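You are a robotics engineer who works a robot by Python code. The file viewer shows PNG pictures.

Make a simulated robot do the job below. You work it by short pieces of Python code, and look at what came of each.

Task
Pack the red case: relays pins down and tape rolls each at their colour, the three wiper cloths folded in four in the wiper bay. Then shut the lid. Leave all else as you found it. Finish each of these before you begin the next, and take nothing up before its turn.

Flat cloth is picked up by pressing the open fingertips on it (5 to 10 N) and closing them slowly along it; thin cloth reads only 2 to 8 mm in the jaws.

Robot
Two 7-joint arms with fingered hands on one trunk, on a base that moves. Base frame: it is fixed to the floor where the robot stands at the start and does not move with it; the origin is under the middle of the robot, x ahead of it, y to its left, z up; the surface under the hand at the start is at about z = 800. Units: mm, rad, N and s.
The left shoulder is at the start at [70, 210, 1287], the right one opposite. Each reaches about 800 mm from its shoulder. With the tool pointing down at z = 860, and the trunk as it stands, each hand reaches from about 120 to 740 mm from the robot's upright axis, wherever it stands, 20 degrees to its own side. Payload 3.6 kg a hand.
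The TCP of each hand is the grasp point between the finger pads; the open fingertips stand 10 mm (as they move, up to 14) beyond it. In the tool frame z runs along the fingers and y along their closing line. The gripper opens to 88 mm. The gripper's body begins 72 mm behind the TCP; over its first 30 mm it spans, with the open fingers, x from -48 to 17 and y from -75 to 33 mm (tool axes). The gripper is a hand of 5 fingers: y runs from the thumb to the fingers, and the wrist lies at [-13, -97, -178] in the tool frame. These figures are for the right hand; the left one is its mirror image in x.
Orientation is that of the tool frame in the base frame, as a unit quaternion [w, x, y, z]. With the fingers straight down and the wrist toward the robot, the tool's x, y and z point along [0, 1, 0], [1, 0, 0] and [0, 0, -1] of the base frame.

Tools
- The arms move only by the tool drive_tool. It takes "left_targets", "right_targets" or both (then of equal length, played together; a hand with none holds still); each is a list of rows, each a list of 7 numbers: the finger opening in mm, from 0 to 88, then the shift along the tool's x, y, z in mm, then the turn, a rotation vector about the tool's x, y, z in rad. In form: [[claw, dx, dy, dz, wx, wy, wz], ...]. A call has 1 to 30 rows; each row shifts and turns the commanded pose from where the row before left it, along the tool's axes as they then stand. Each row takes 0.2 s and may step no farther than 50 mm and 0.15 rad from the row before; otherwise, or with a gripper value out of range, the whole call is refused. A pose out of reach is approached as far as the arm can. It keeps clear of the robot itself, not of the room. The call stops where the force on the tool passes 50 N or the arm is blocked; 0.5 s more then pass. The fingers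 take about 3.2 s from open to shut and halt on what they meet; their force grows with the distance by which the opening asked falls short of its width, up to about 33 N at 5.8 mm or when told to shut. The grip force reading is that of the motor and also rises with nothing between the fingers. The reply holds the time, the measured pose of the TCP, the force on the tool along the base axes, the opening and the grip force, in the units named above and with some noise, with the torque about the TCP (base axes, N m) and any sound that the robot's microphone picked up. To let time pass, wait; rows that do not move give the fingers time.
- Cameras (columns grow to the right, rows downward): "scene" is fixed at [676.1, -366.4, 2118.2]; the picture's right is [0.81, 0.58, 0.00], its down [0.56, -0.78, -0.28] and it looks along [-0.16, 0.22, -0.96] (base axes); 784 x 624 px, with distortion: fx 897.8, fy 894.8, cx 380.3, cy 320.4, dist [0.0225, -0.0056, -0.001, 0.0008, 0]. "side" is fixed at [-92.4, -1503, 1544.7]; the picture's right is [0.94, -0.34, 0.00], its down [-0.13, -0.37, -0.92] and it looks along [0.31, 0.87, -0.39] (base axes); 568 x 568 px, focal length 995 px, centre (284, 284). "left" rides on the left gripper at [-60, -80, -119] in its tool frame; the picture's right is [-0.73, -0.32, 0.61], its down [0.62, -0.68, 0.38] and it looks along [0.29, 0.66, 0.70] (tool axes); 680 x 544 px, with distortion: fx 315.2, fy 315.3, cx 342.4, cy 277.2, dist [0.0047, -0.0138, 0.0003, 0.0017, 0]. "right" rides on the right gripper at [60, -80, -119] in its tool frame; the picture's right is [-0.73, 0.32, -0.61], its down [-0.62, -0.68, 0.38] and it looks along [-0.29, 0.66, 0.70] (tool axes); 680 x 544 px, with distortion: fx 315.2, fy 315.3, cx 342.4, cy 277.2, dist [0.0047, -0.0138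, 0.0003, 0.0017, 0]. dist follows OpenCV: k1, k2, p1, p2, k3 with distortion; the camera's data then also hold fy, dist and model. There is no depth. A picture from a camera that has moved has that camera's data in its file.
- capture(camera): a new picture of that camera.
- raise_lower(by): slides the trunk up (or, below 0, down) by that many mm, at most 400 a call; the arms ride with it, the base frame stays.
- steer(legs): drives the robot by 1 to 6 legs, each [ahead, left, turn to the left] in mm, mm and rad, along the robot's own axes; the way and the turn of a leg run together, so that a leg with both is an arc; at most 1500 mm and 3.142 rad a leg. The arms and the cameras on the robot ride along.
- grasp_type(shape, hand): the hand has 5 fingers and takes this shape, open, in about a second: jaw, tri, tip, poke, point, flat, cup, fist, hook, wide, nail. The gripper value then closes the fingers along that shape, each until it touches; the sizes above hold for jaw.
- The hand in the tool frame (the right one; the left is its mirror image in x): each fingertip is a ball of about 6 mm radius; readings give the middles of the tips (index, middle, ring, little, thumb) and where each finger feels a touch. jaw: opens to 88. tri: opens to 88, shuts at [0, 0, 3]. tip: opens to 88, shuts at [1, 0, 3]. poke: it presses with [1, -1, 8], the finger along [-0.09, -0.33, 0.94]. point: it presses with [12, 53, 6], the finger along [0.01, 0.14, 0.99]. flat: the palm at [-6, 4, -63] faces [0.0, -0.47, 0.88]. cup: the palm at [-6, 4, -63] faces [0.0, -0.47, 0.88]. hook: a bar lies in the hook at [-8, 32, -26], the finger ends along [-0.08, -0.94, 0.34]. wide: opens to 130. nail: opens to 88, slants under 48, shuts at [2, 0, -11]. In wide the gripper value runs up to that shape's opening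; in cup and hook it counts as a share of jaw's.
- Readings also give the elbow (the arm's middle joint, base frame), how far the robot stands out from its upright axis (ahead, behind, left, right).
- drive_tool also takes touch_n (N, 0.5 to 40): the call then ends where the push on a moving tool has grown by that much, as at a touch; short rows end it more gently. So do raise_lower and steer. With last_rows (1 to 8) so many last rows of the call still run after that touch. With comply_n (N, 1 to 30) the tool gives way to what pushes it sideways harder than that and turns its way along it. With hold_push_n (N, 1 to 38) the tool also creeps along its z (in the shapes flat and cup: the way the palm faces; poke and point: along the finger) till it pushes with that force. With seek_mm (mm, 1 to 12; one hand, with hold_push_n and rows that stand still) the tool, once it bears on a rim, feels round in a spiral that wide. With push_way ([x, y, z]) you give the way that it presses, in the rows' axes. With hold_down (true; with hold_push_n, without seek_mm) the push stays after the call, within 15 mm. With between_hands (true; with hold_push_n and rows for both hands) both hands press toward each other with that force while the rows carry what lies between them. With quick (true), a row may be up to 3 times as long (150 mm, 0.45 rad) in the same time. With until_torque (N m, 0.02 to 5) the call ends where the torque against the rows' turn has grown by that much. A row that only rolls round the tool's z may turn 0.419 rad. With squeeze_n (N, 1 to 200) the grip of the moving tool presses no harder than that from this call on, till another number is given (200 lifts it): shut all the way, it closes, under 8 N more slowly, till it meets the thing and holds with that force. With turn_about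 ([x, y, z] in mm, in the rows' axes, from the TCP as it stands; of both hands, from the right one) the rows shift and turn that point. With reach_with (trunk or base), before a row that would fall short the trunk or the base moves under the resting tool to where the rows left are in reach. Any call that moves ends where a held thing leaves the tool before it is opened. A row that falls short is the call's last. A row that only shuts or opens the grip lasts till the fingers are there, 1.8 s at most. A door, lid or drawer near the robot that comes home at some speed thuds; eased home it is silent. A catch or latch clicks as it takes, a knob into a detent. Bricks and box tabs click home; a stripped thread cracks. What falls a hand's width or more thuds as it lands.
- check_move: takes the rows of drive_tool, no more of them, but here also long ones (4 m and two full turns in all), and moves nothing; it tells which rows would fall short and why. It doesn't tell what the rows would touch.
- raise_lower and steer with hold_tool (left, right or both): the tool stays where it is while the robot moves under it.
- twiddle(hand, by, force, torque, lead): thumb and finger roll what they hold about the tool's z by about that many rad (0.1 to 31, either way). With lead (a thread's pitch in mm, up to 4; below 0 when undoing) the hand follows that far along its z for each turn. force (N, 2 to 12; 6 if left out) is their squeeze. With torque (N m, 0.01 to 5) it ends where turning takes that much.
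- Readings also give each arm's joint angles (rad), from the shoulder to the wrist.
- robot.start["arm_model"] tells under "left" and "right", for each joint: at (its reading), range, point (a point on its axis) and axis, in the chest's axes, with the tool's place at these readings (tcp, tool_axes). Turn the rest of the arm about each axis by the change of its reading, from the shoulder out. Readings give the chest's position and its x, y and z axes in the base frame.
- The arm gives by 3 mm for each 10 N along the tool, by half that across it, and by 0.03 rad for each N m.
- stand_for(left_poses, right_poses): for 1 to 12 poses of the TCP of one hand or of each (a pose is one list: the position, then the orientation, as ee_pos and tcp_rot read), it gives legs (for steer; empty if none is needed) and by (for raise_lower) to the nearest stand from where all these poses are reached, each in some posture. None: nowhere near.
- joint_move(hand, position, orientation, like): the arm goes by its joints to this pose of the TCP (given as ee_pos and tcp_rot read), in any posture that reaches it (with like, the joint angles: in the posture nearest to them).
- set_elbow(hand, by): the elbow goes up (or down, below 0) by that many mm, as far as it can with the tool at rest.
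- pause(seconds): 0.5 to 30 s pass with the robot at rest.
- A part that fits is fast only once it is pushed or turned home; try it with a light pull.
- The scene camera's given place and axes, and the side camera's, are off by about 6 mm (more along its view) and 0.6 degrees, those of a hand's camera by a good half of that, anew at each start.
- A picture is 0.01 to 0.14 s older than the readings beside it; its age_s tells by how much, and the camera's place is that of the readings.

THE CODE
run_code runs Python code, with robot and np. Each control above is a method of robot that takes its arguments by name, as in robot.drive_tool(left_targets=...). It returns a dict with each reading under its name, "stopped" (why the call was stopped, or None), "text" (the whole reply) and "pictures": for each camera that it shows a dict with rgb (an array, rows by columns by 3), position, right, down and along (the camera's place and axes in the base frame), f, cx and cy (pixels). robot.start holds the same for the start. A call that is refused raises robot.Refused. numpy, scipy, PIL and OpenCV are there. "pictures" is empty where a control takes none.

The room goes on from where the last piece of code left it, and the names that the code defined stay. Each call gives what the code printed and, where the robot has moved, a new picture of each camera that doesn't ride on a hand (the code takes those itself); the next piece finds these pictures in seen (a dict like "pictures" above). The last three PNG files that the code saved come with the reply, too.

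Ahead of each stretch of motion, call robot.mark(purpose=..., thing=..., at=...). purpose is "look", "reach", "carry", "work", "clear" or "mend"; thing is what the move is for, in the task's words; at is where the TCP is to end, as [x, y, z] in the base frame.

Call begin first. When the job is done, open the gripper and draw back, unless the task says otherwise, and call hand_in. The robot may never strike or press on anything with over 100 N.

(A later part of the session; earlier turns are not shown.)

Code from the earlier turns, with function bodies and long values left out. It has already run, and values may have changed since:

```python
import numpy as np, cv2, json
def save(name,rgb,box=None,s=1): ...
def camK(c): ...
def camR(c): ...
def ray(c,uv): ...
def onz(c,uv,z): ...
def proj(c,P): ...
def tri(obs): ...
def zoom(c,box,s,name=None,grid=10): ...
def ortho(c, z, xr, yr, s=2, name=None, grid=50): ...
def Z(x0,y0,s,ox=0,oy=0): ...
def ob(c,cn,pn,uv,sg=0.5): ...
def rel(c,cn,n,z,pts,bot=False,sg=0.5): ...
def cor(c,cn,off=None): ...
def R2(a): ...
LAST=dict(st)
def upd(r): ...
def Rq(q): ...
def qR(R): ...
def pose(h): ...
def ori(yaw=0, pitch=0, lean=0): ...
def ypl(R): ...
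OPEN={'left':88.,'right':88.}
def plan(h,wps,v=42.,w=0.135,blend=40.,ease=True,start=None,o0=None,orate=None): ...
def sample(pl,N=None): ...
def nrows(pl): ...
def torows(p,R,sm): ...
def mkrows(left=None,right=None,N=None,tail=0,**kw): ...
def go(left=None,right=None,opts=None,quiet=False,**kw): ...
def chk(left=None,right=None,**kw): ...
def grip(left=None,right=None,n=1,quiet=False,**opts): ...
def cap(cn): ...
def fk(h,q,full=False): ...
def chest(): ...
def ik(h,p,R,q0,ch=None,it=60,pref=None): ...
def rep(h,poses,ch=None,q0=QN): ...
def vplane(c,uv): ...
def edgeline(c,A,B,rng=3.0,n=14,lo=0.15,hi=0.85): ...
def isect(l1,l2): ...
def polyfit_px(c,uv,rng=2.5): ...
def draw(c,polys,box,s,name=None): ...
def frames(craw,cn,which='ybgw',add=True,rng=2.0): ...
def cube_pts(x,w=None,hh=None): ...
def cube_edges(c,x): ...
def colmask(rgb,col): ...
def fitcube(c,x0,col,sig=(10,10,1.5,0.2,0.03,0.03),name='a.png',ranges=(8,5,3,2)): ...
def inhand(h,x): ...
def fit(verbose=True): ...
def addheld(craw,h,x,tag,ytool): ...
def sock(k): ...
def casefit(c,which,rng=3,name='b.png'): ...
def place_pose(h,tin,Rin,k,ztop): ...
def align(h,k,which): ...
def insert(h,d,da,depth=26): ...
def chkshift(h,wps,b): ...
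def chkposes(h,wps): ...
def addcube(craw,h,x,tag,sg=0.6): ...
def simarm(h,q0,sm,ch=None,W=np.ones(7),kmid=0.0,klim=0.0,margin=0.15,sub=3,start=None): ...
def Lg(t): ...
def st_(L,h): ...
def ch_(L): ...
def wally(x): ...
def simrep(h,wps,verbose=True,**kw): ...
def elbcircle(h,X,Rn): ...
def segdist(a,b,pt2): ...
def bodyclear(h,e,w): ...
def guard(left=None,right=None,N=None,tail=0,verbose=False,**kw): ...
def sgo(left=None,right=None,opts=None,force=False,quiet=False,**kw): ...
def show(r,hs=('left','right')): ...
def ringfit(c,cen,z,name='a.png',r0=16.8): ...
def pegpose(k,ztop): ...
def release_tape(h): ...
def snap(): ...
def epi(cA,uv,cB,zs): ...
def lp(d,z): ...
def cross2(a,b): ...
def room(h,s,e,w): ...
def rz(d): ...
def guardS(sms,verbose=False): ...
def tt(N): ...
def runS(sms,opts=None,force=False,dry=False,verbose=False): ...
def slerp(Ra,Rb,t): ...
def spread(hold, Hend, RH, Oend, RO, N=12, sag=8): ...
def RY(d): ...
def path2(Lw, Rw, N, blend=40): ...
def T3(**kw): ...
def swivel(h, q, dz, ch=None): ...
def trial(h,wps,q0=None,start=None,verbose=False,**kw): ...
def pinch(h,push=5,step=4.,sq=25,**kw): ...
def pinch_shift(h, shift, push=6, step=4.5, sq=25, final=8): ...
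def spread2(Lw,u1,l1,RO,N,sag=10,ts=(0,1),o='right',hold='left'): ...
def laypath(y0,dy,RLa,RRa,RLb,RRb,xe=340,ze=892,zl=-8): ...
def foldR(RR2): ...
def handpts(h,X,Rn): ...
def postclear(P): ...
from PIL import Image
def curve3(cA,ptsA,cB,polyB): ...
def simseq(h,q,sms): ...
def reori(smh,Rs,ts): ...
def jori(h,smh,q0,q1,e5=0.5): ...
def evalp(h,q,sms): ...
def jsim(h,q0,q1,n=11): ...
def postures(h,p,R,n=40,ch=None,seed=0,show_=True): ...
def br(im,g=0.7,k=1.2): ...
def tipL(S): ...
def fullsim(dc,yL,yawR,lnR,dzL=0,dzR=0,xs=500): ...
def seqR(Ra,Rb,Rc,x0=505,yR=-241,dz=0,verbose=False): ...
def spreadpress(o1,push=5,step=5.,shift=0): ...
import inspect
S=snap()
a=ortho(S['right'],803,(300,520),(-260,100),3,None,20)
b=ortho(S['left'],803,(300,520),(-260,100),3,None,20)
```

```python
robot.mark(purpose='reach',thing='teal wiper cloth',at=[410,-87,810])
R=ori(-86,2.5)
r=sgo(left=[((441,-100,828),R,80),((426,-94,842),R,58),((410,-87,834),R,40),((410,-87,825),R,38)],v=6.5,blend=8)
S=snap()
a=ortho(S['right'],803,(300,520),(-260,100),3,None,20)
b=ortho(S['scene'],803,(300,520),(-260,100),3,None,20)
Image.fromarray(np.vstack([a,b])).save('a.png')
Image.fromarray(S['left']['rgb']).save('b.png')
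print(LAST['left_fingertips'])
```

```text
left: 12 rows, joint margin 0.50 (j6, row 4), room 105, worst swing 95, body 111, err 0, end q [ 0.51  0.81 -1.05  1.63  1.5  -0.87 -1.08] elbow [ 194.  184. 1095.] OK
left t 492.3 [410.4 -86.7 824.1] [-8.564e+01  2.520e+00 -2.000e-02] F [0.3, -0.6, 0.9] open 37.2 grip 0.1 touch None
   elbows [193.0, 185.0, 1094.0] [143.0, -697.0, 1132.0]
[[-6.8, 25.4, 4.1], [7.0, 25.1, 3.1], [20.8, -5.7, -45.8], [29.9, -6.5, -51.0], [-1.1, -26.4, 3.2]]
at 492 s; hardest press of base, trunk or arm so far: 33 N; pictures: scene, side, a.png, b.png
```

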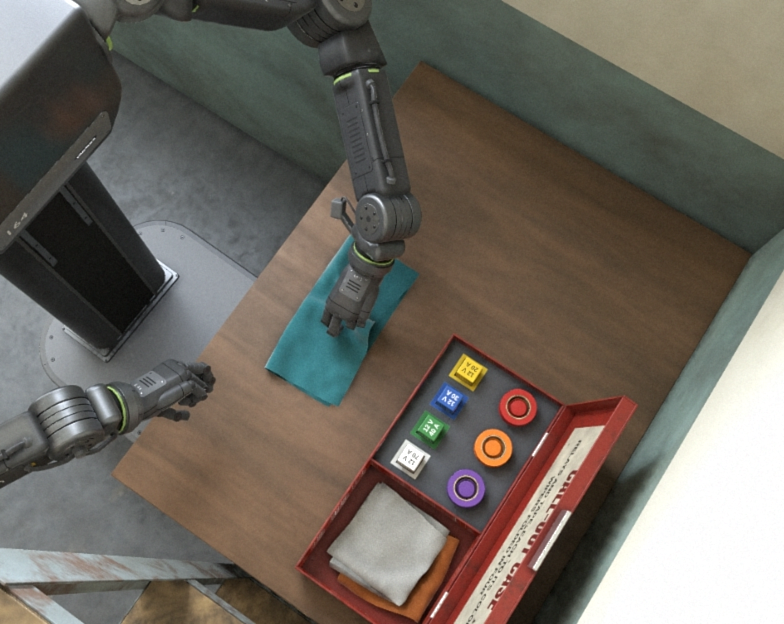

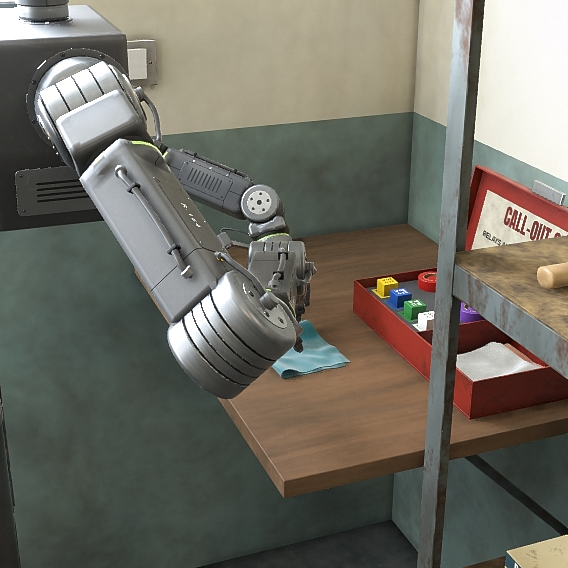

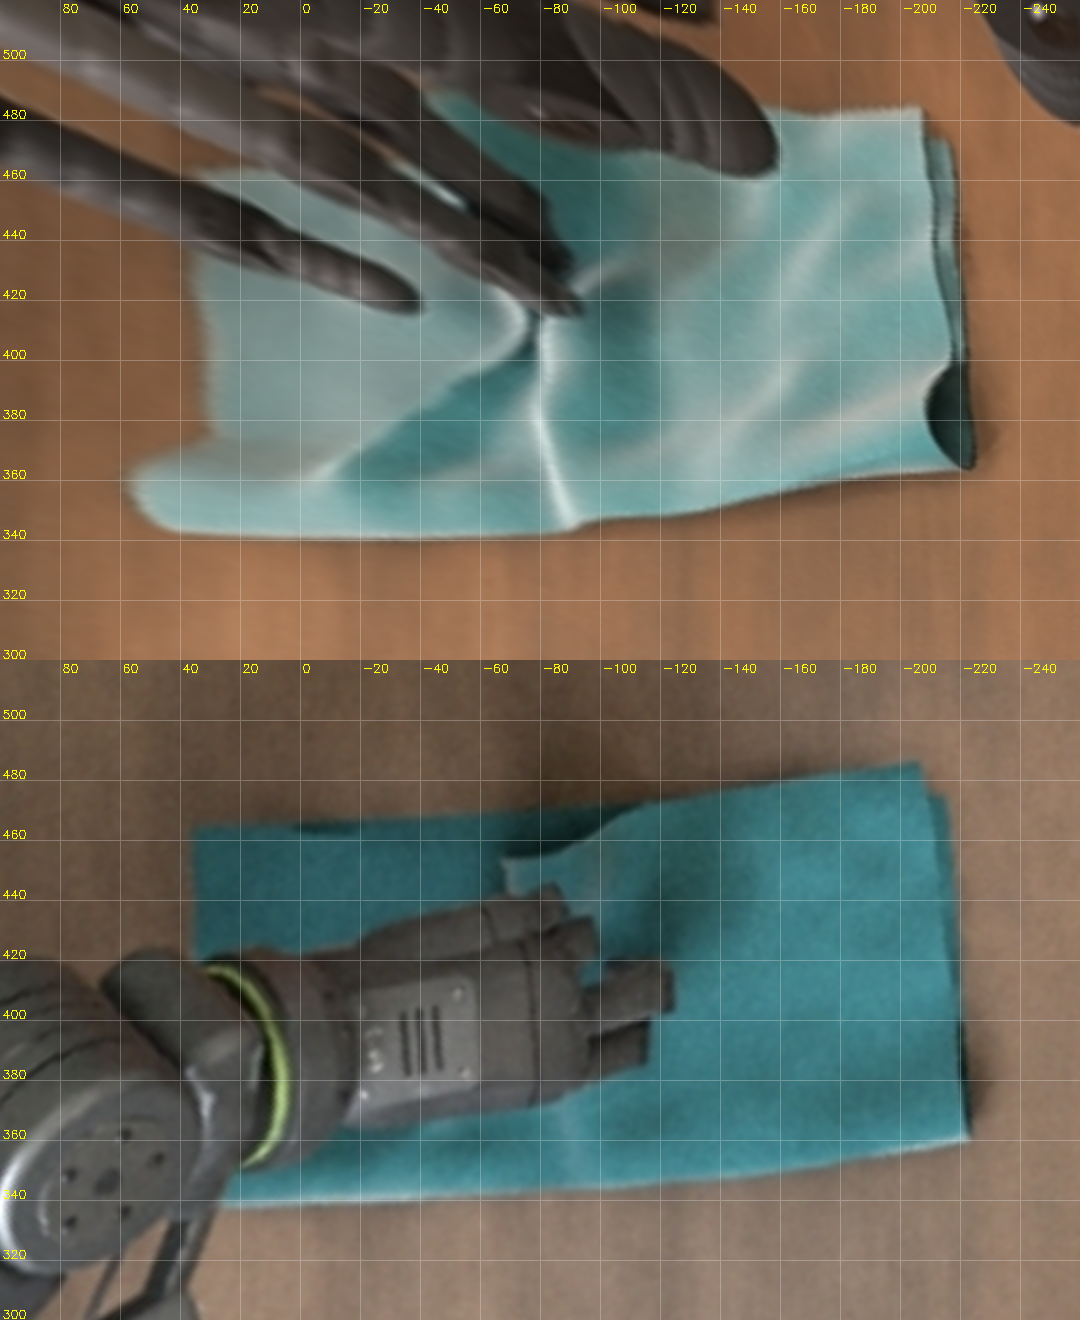

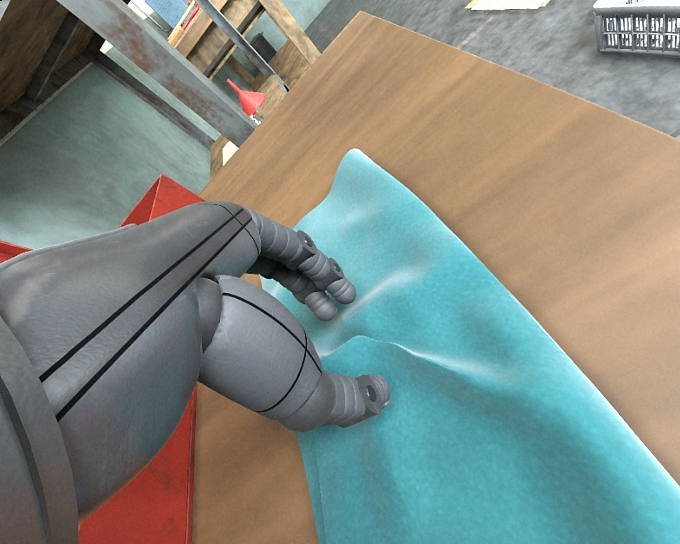

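```python
r=upd(robot.drive_tool(left_targets=[[38,0,0,7,0,0,0],[38,0,0,6,0,0,0]]+[[38,0,0,0,0,0,0]]*5,hold_push_n=9.5));show(r,['left'])
print(LAST['left_fingertips'],LAST['left_moment'],r.get('left_mean force'))
S=snap()
Image.fromarray(S['left']['rgb']).save('b.png')
zoom(S['right'],(240,130,400,370),5,'a.png',10)
```

```text
left t 493.9 [410.2 -87.6 811.9] [-85.65   1.96  -0.16] F [-1.3, 1.0, 9.9] open 37.5 grip 0.0 touch None
[[-6.8, 25.4, 4.1], [7.0, 25.1, 3.1], [20.8, -5.7, -45.8], [29.9, -6.5, -51.0], [-1.1, -26.4, 3.2]] [0.24, -0.02, 0.04] [-0.95, 1.53, 12.95]
at 494 s; hardest press of base, trunk or arm so far: 33 N; pictures: scene, side, b.png, a.png
```

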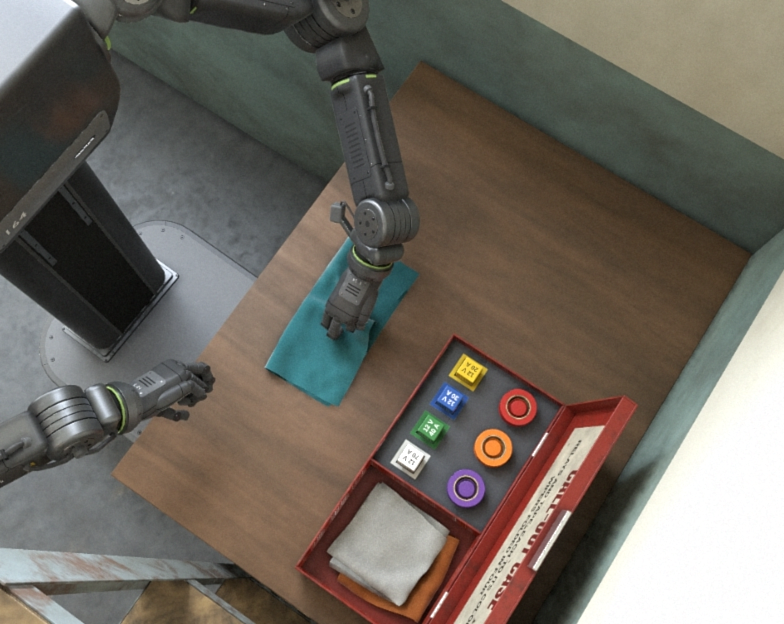

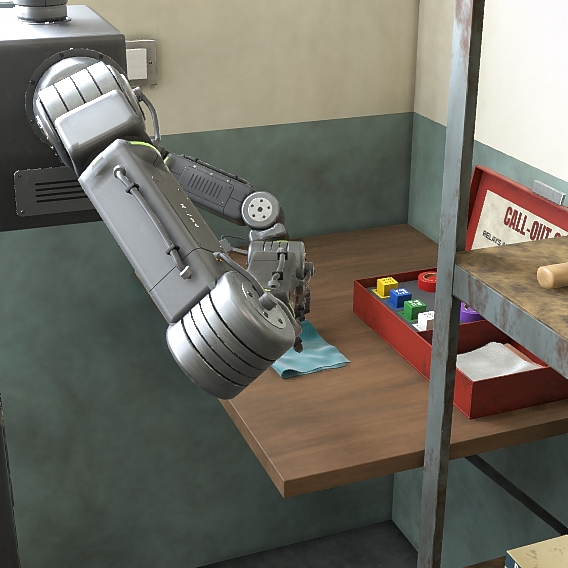

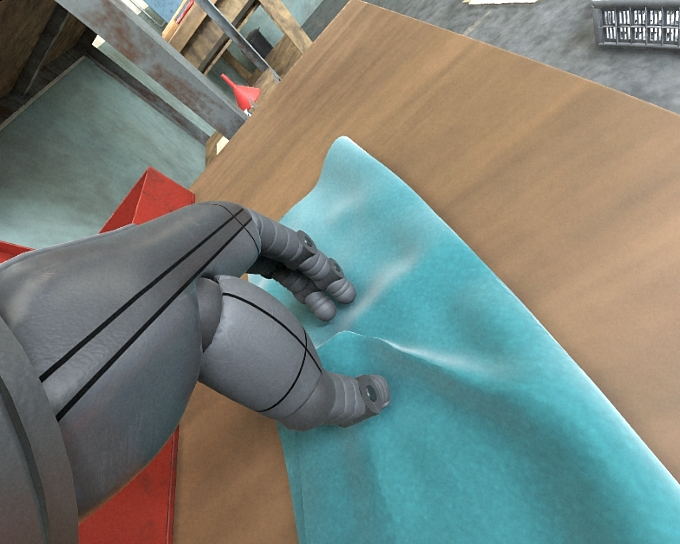

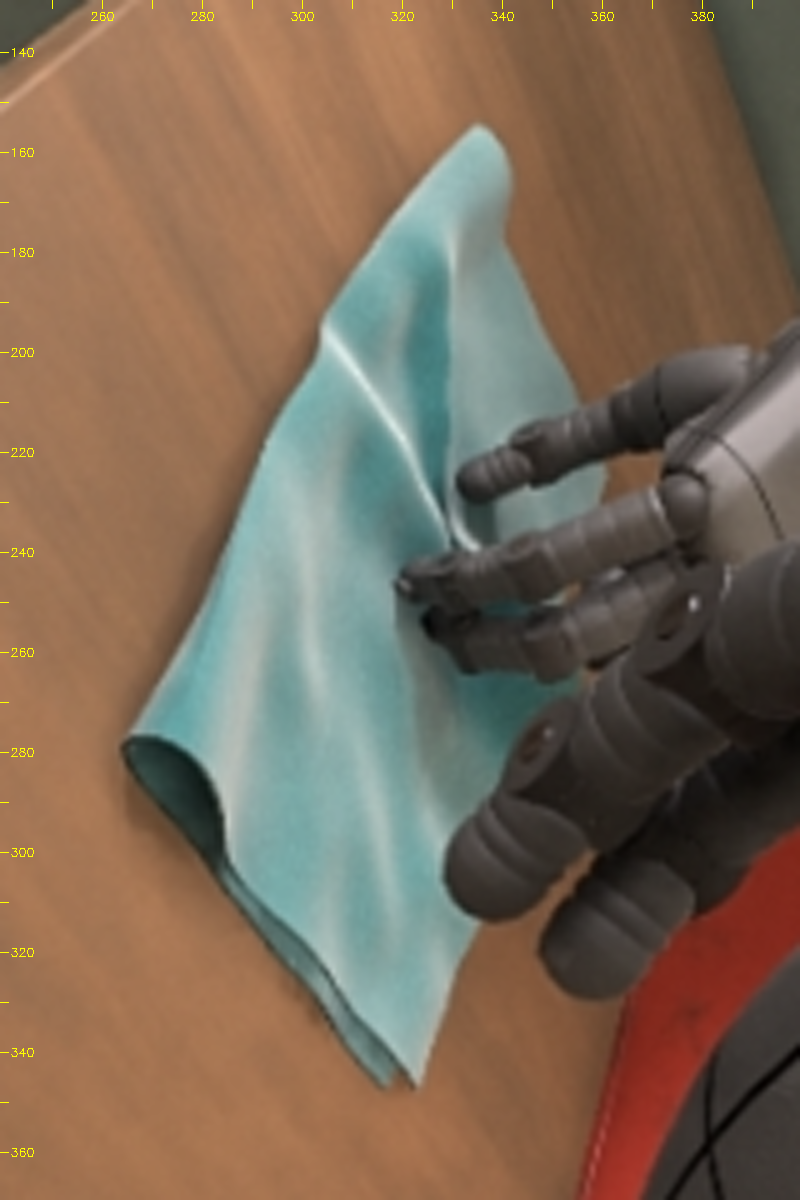

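```python
robot.mark(purpose='work',thing='teal wiper cloth',at=[410,-87,810])
r=upd(robot.drive_tool(left_targets=[[38,0,0,0,0.026,0,0]]+[[38,0,0,0,0,0,0]]*2,hold_push_n=9.5));show(r,['left'])
print(LAST['left_fingertips'],LAST['left_moment'],r.get('left_mean force'))
```

```text
left t 494.6 [410.4 -87.6 811.5] [-85.64   1.04  -0.19] F [-2.0, 0.0, 7.4] open 37.2 grip 0.1 touch None
[[-6.8, 25.4, 4.1], [7.0, 25.1, 3.1], [20.8, -5.7, -45.8], [29.9, -6.5, -51.0], [-1.1, -26.4, 3.2]] [0.2, 0.0, 0.04] [-1.48, 0.08, 8.48]
at 495 s; hardest press of base, trunk or arm so far: 33 N; pictures: scene, side
```

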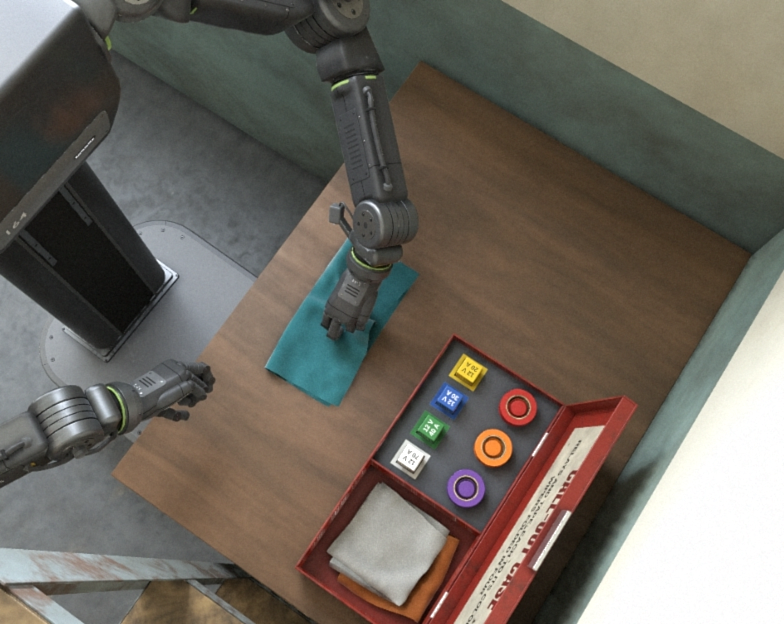

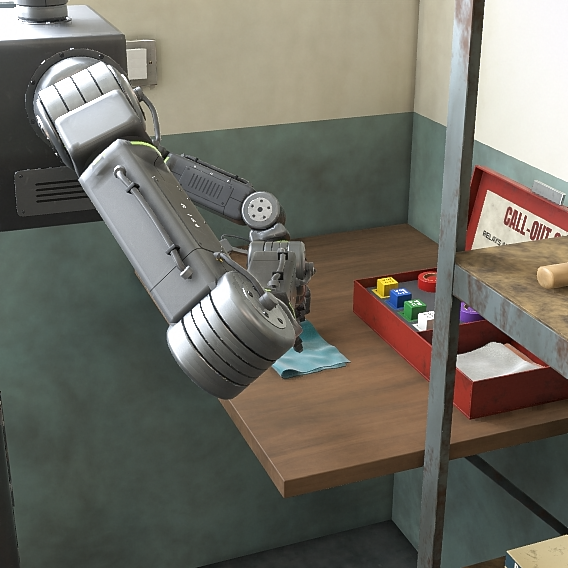

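```python
S=snap()
zoom(S['left'],(270,220,430,440),5,'a.png',10)
zoom(S['right'],(300,200,370,280),12,'b.png',10)
print(r['text'])
```

```text
t: 494.6
left_ee_pos: [410.4, -87.6, 811.5]
left_tcp_rot: [0.009, 0.999, 0.038, 0.002]
left_force: [-2.0, 0.0, 7.4]
left_mean force: [-1.48, 0.08, 8.48]
left_moment: [0.2, 0.0, 0.04]
left_opening: 37.2
left_gripper_force: 0.1
left_shape: tri
left_fingertips: [[-6.8, 25.4, 4.1], [7.0, 25.1, 3.1], [20.8, -5.7, -45.8], [29.9, -6.5, -51.0], [-1.1, -26.4, 3.2]]
left_joint angles: [0.503, 0.792, -1.056, 1.606, 1.454, -0.859, -1.063]
left_elbow: [195.0, 179.0, 1089.0]
right_ee_pos: [339.7, -328.5, 925.2]
right_tcp_rot: [0.218, -0.009, 0.975, 0.047]
right_force: [1.1, -0.3, -0.5]
right_mean force: [1.1, -0.38, -0.4]
right_moment: [0.06, 0.1, 0.07]
right_opening: 33.9
right_gripper_force: 0.1
right_shape: tri
right_fingertips: [[7.4, 23.1, 2.9], [-6.7, 23.0, 3.0], [-20.6, -5.8, -46.5], [-30.7, -6.9, -52.2], [0.1, -24.0, 2.0]]
right_joint angles: [0.394, 1.058, -1.108, 2.314, 0.754, -0.632, -0.571]
right_elbow: [144.0, -697.0, 1132.0]
left joints allow a turn about the tool's z of: [2.793, -2.269]
trunk travel left (down, up): [-823.0, 117.0]
robot x, y, heading: [-1.0, -230.7, -0.006]
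stands out: [470.0, 270.0, 490.0, 530.0]
chest position: [-1.1, -231.5, 1286.7]
chest axes: [[1.0, -0.0051, -0.0009], [0.0051, 1.0, 0.0004], [0.0009, -0.0004, 1.0]]
hardest press of base, trunk or arm so far: 33 N
stops so far: 1
at 495 s; hardest press of base, trunk or arm so far: 33 N; pictures: a.png, b.png
```

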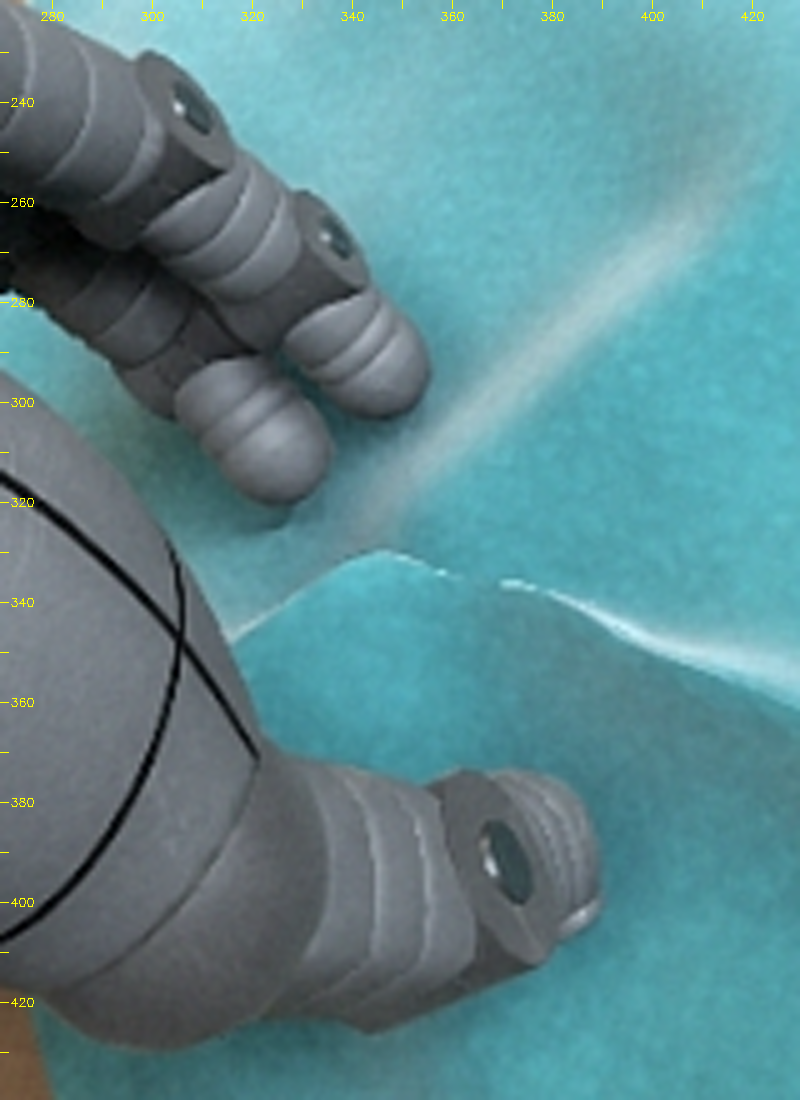

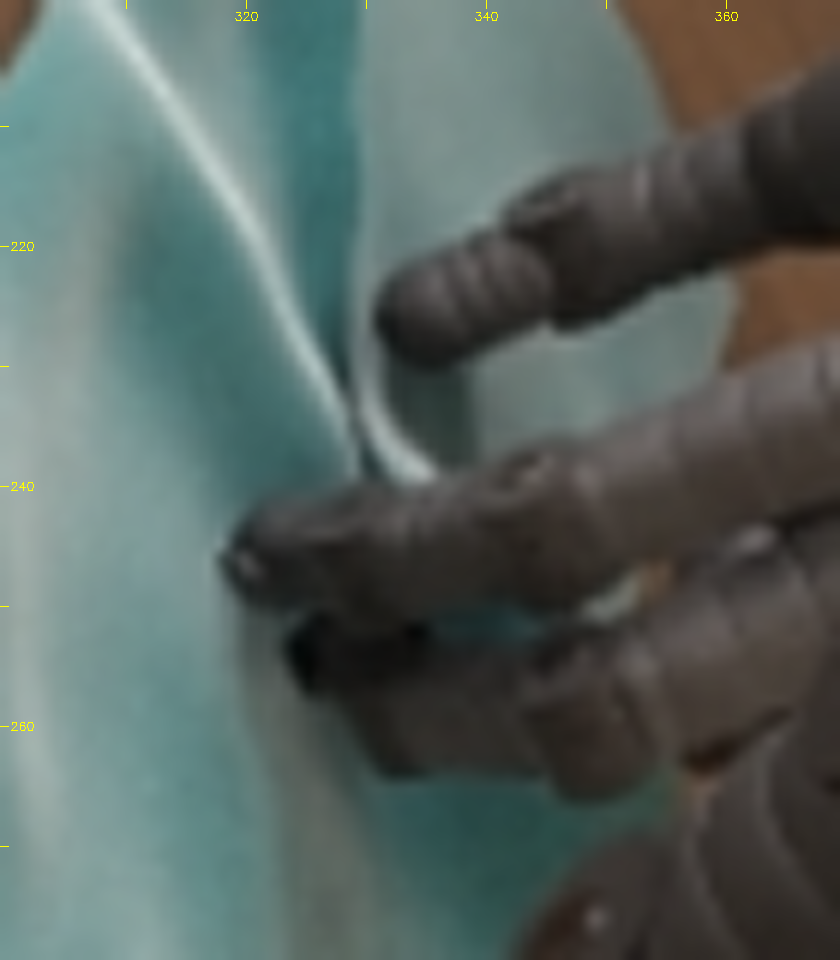

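```python
S0=S
n=9
ops=np.linspace(38,0,n+1)[1:]
rows=[[38,0,0,0.5,0.008,0,0]]+[[float(o),0,0,0,0,0,0] for o in ops]+[[0,0,0,0,0,0,0]]*2
r=upd(robot.drive_tool(left_targets=rows,hold_push_n=10,squeeze_n=22));OPEN['left']=0;show(r,['left'])
print(LAST['left_fingertips'],LAST['left_moment'],r.get('left_mean force'))
S=snap()
a=ortho(S['right'],803,(300,520),(-260,100),3,None,20)
b=ortho(S['scene'],803,(300,520),(-260,100),3,None,20)
Image.fromarray(np.vstack([a,b])).save('a.png')
Image.fromarray(S['left']['rgb']).save('b.png')
```

```text
left t 499.1 [410.6 -88.8 810.1] [-85.87   1.15  -0.19] F [-0.1, -0.8, 9.3] open 7.6 grip 22.1 touch None
[[-7.0, 11.4, 3.6], [6.7, 7.6, 1.5], [21.7, -2.9, -54.3], [30.9, -3.9, -58.9], [-2.4, -0.6, 0.7]] [-0.17, 0.0, 0.02] [0.08, -1.12, 9.4]
at 499 s; hardest press of base, trunk or arm so far: 33 N; pictures: scene, side, a.png, b.png
```

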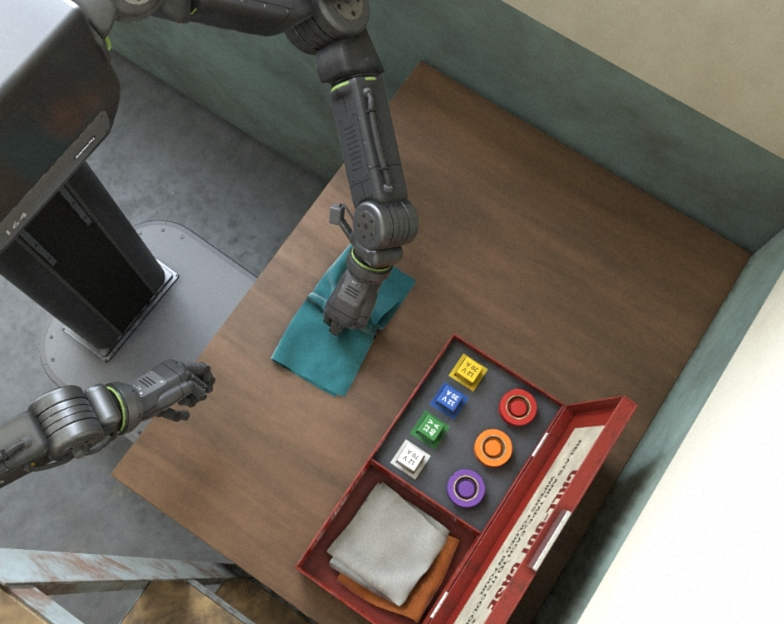

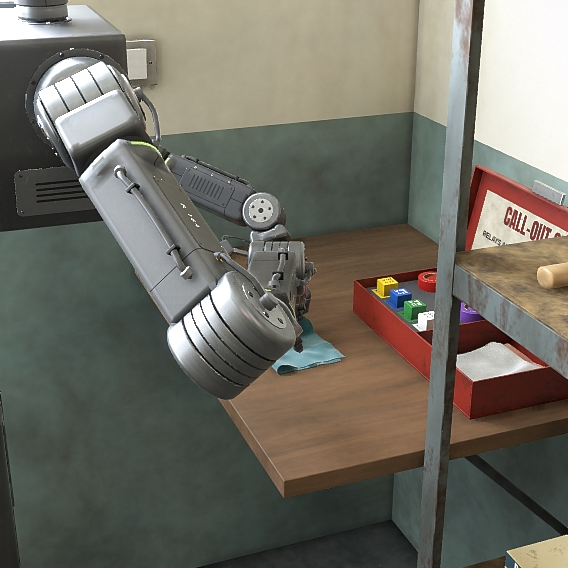

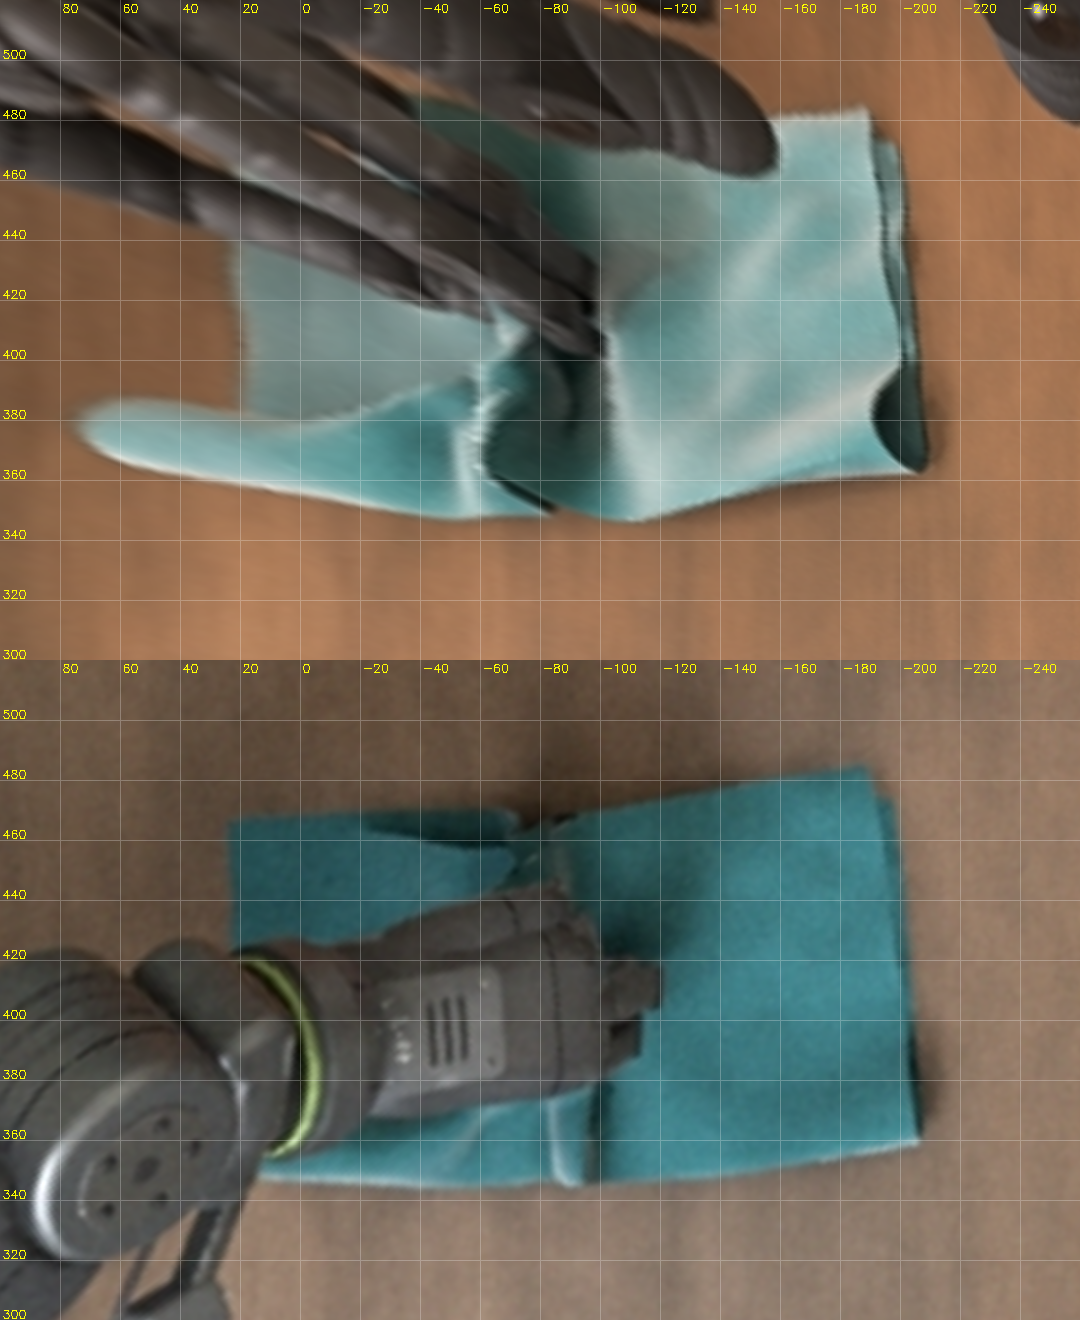

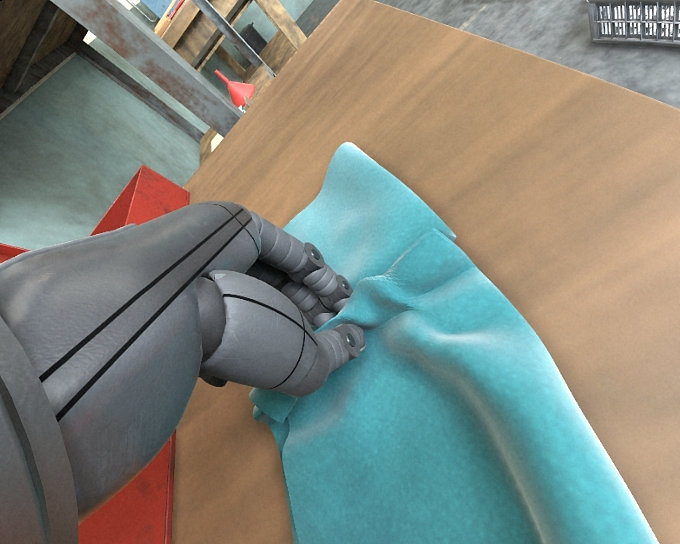

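```python
robot.mark(purpose='work',thing='teal wiper cloth',at=[410,-89,935])
r=sgo(left=[((410.5,-89,854),ori(-86,1),0)],v=14)
S=snap()
a=ortho(S['right'],803,(300,520),(-260,100),3,None,20)
b=ortho(S['scene'],803,(300,520),(-260,100),3,None,20)
Image.fromarray(np.vstack([a,b])).save('a.png')
Image.fromarray(S['left']['rgb']).save('b.png')
zoom(S['right'],(240,130,440,370),4,'c.png',10)
```

```text
left: 5 rows, joint margin 0.49 (j6, row 5), room 101, worst swing 90, body 121, err 0, end q [ 0.55  0.85 -1.04  1.72  1.45 -0.92 -0.97] elbow [ 197.  191. 1105.] OK
left t 500.6 [410.2 -87.7 849.9] [-85.87   0.45   0.13] F [0.5, -0.8, -0.1] open 5.9 grip 22.0 touch None
   elbows [197.0, 191.0, 1104.0] [143.0, -697.0, 1132.0]
at 501 s; hardest press of base, trunk or arm so far: 33 N; pictures: scene, side, a.png, b.png, c.png
```

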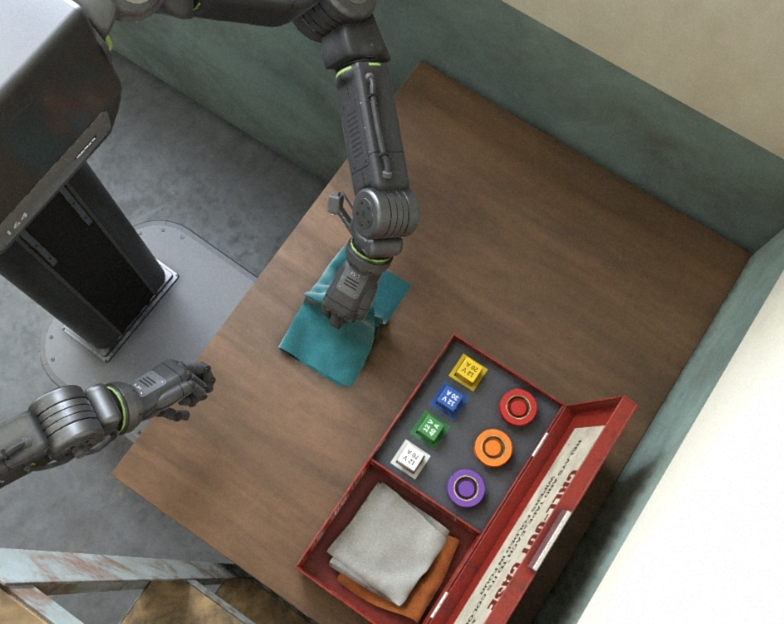

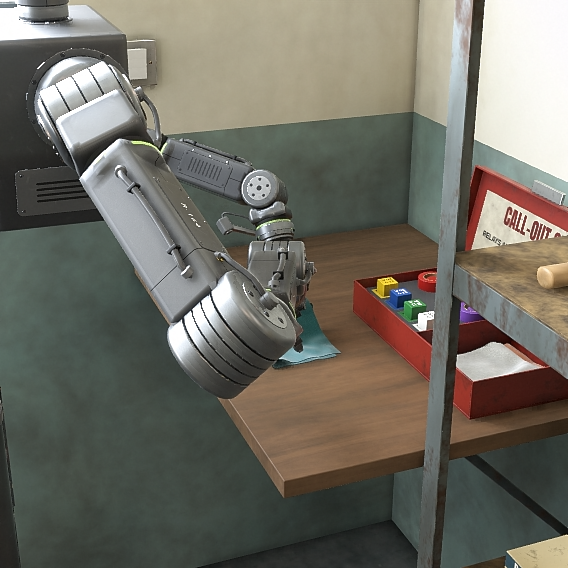

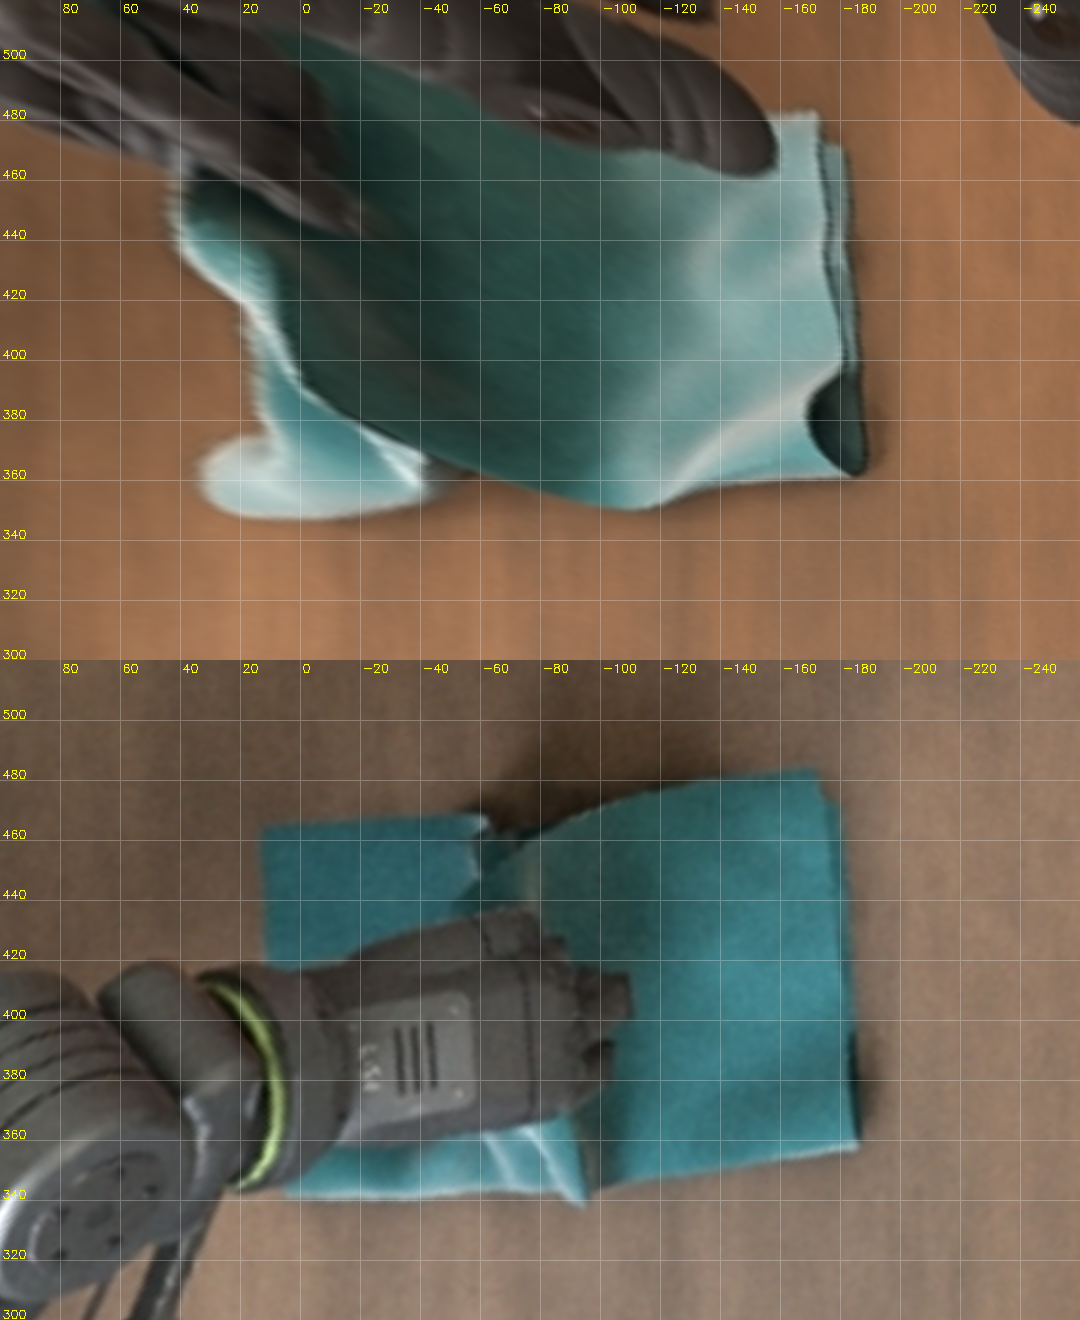

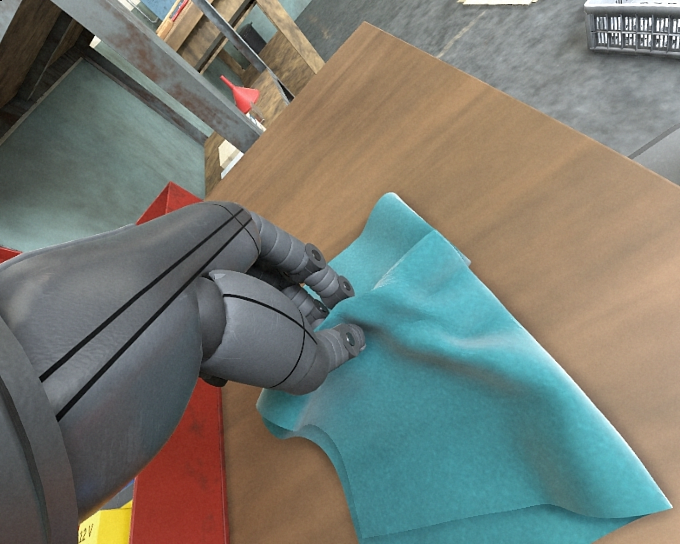

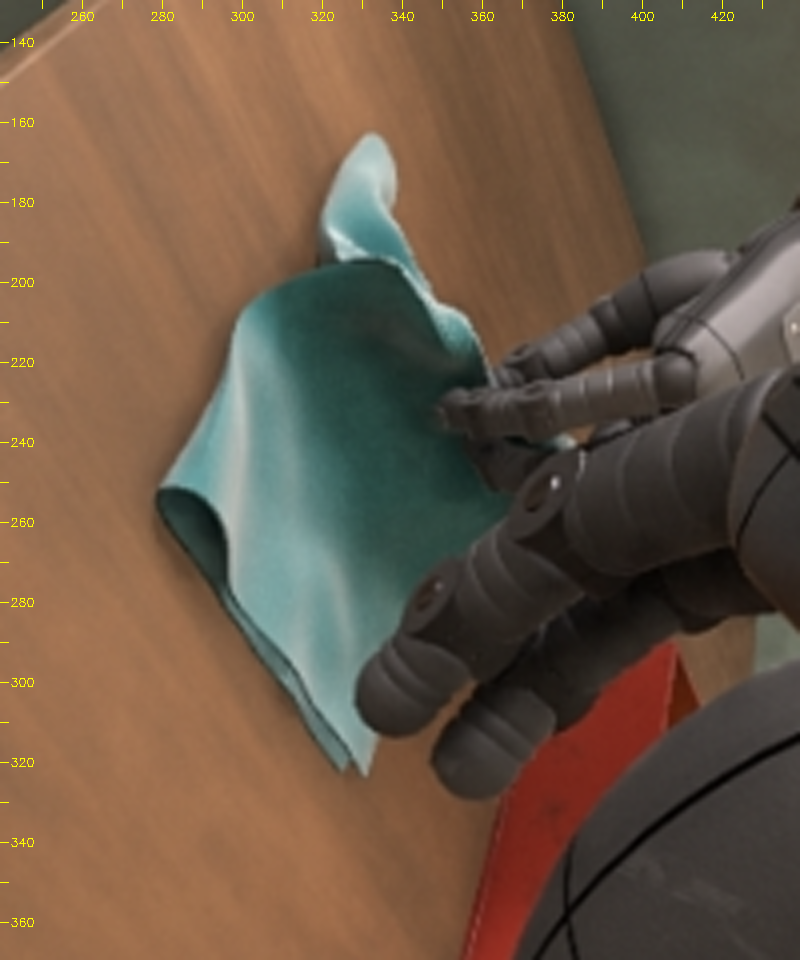

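```python
robot.mark(purpose='carry',thing='teal wiper cloth',at=[426,-195,975])
r=sgo(left=[((410.5,-89,935),ori(-86,6),0),((416,-130,970),ori(-83,11),0),((426,-195,975),ori(-80,15),0)],v=26,blend=25)
S=snap()
Image.fromarray(S['left']['rgb']).save('a.png')
Image.fromarray(S['right']['rgb']).save('b.png')
zoom(S['scene'],(220,240,440,460),4,'c.png',10)
```

```text
left: 10 rows, joint margin 0.43 (j6, row 4), room 79, worst swing 67, body 119, err 0, end q [ 0.65  0.75 -0.97  1.95  1.39 -0.88 -0.58] elbow [ 228.  170. 1105.] OK
left t 503.2 [ 425.7 -195.7  975.1] [-7.993e+01  1.499e+01  5.000e-02] F [-0.5, 1.1, 0.5] open 5.9 grip 22.1 touch None
   elbows [227.0, 171.0, 1105.0] [143.0, -697.0, 1132.0]
at 504 s; hardest press of base, trunk or arm so far: 33 N; pictures: scene, side, a.png, b.png, c.png
```

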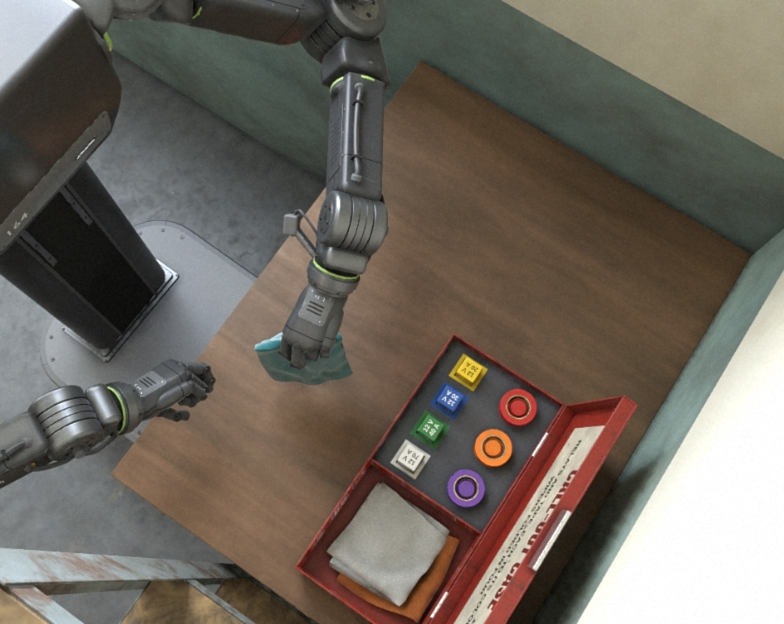

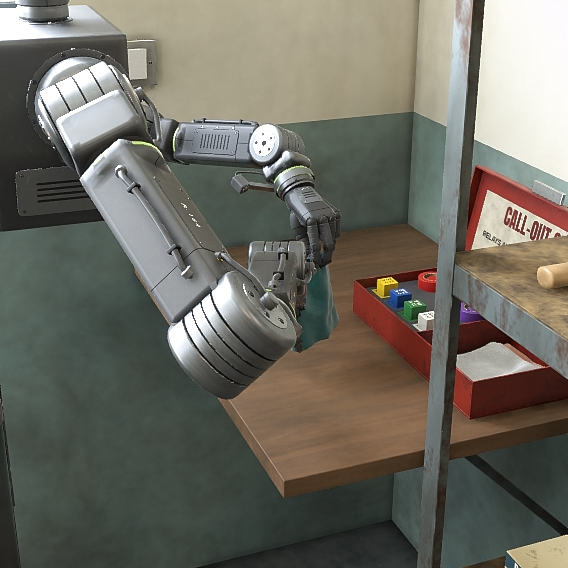

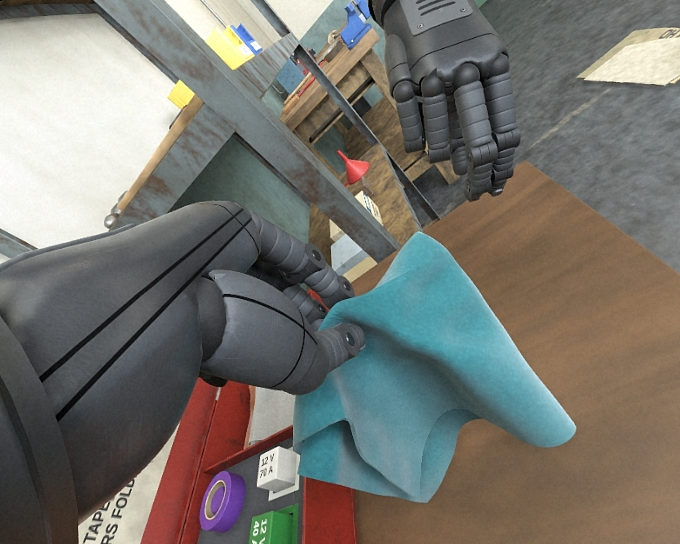

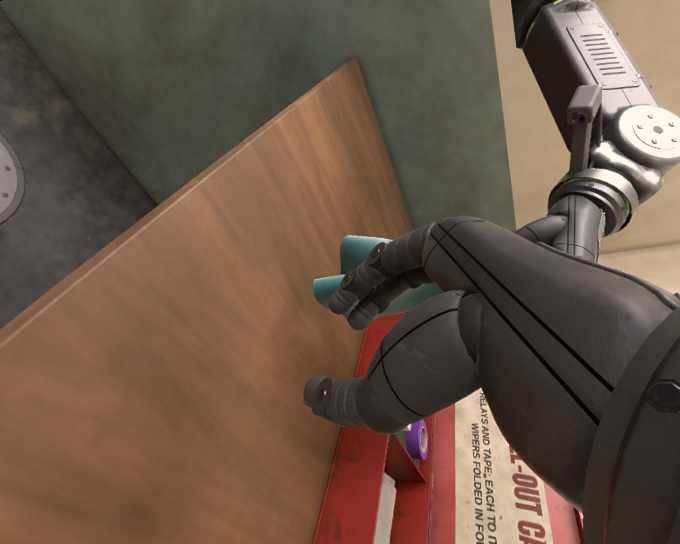

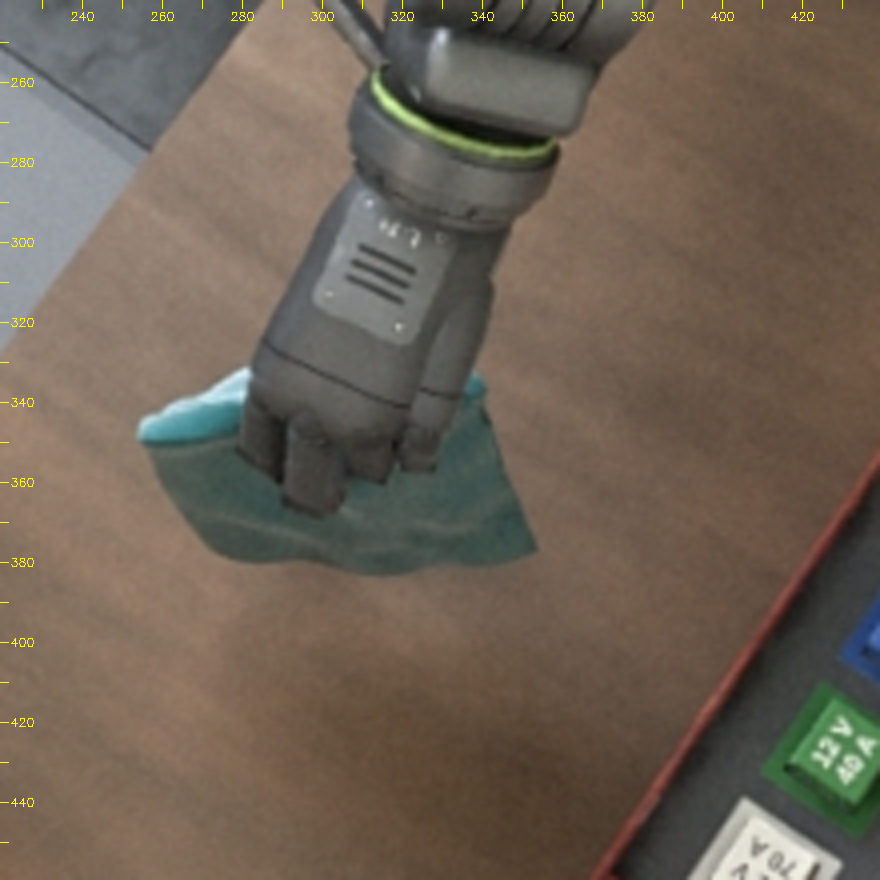

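```python
for nm,sc,lf in [('near crease end',(254,349),(418,233)),('far-right bottom corner',(353,377),None)]:
    if lf is not None: print(nm,T3(scene=sc,left=lf))
print(T3(scene=(353,377),side=(339,322)))
for z in (950,960,970): print(z,onz(S['scene'],(254,349),z),onz(S['scene'],(340,336),z))
for z in (850,860,870): print(z,onz(S['scene'],(275,379),z),onz(S['scene'],(353,377),z))
zoom(S['side'],(270,230,370,370),8,'a.png',10)
zoom(S['right'],(290,210,470,340),6,'b.png',10)
zoom(S['left'],(270,210,600,520),3,'c.png',20)
```

```text
[ 377.  -230.   975.8] [[np.float64(0.8), np.float64(0.3)], [np.float64(1.3), np.float64(-1.9)]]
near crease end [ 376.98871065 -229.95242149  975.78605321]
[ 484.4 -164.3  852.8] [[np.float64(-0.5), np.float64(-1.0)], [np.float64(1.0), np.float64(0.3)]]
[ 484.36937247 -164.34695819  852.76208006]
950 [ 369.16132637 -227.20466079  950.        ] [ 452.63569751 -144.88947075  950.        ]
960 [ 371.79134296 -228.39812141  960.        ] [ 454.55587709 -146.7829111   960.        ]
970 [ 374.42135954 -229.59158203  970.        ] [ 456.47605668 -148.67635145  970.        ]
850 [ 395.21402093 -233.06931871  850.        ] [ 485.38354691 -164.7206858   850.        ]
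860 [ 397.43373749 -234.12328288  860.        ] [ 486.89658656 -166.31031211  860.        ]
870 [ 399.65345406 -235.17724704  870.        ] [ 488.4096262  -167.89993842  870.        ]
at 504 s; hardest press of base, trunk or arm so far: 33 N; pictures: a.png, b.png, c.png
```

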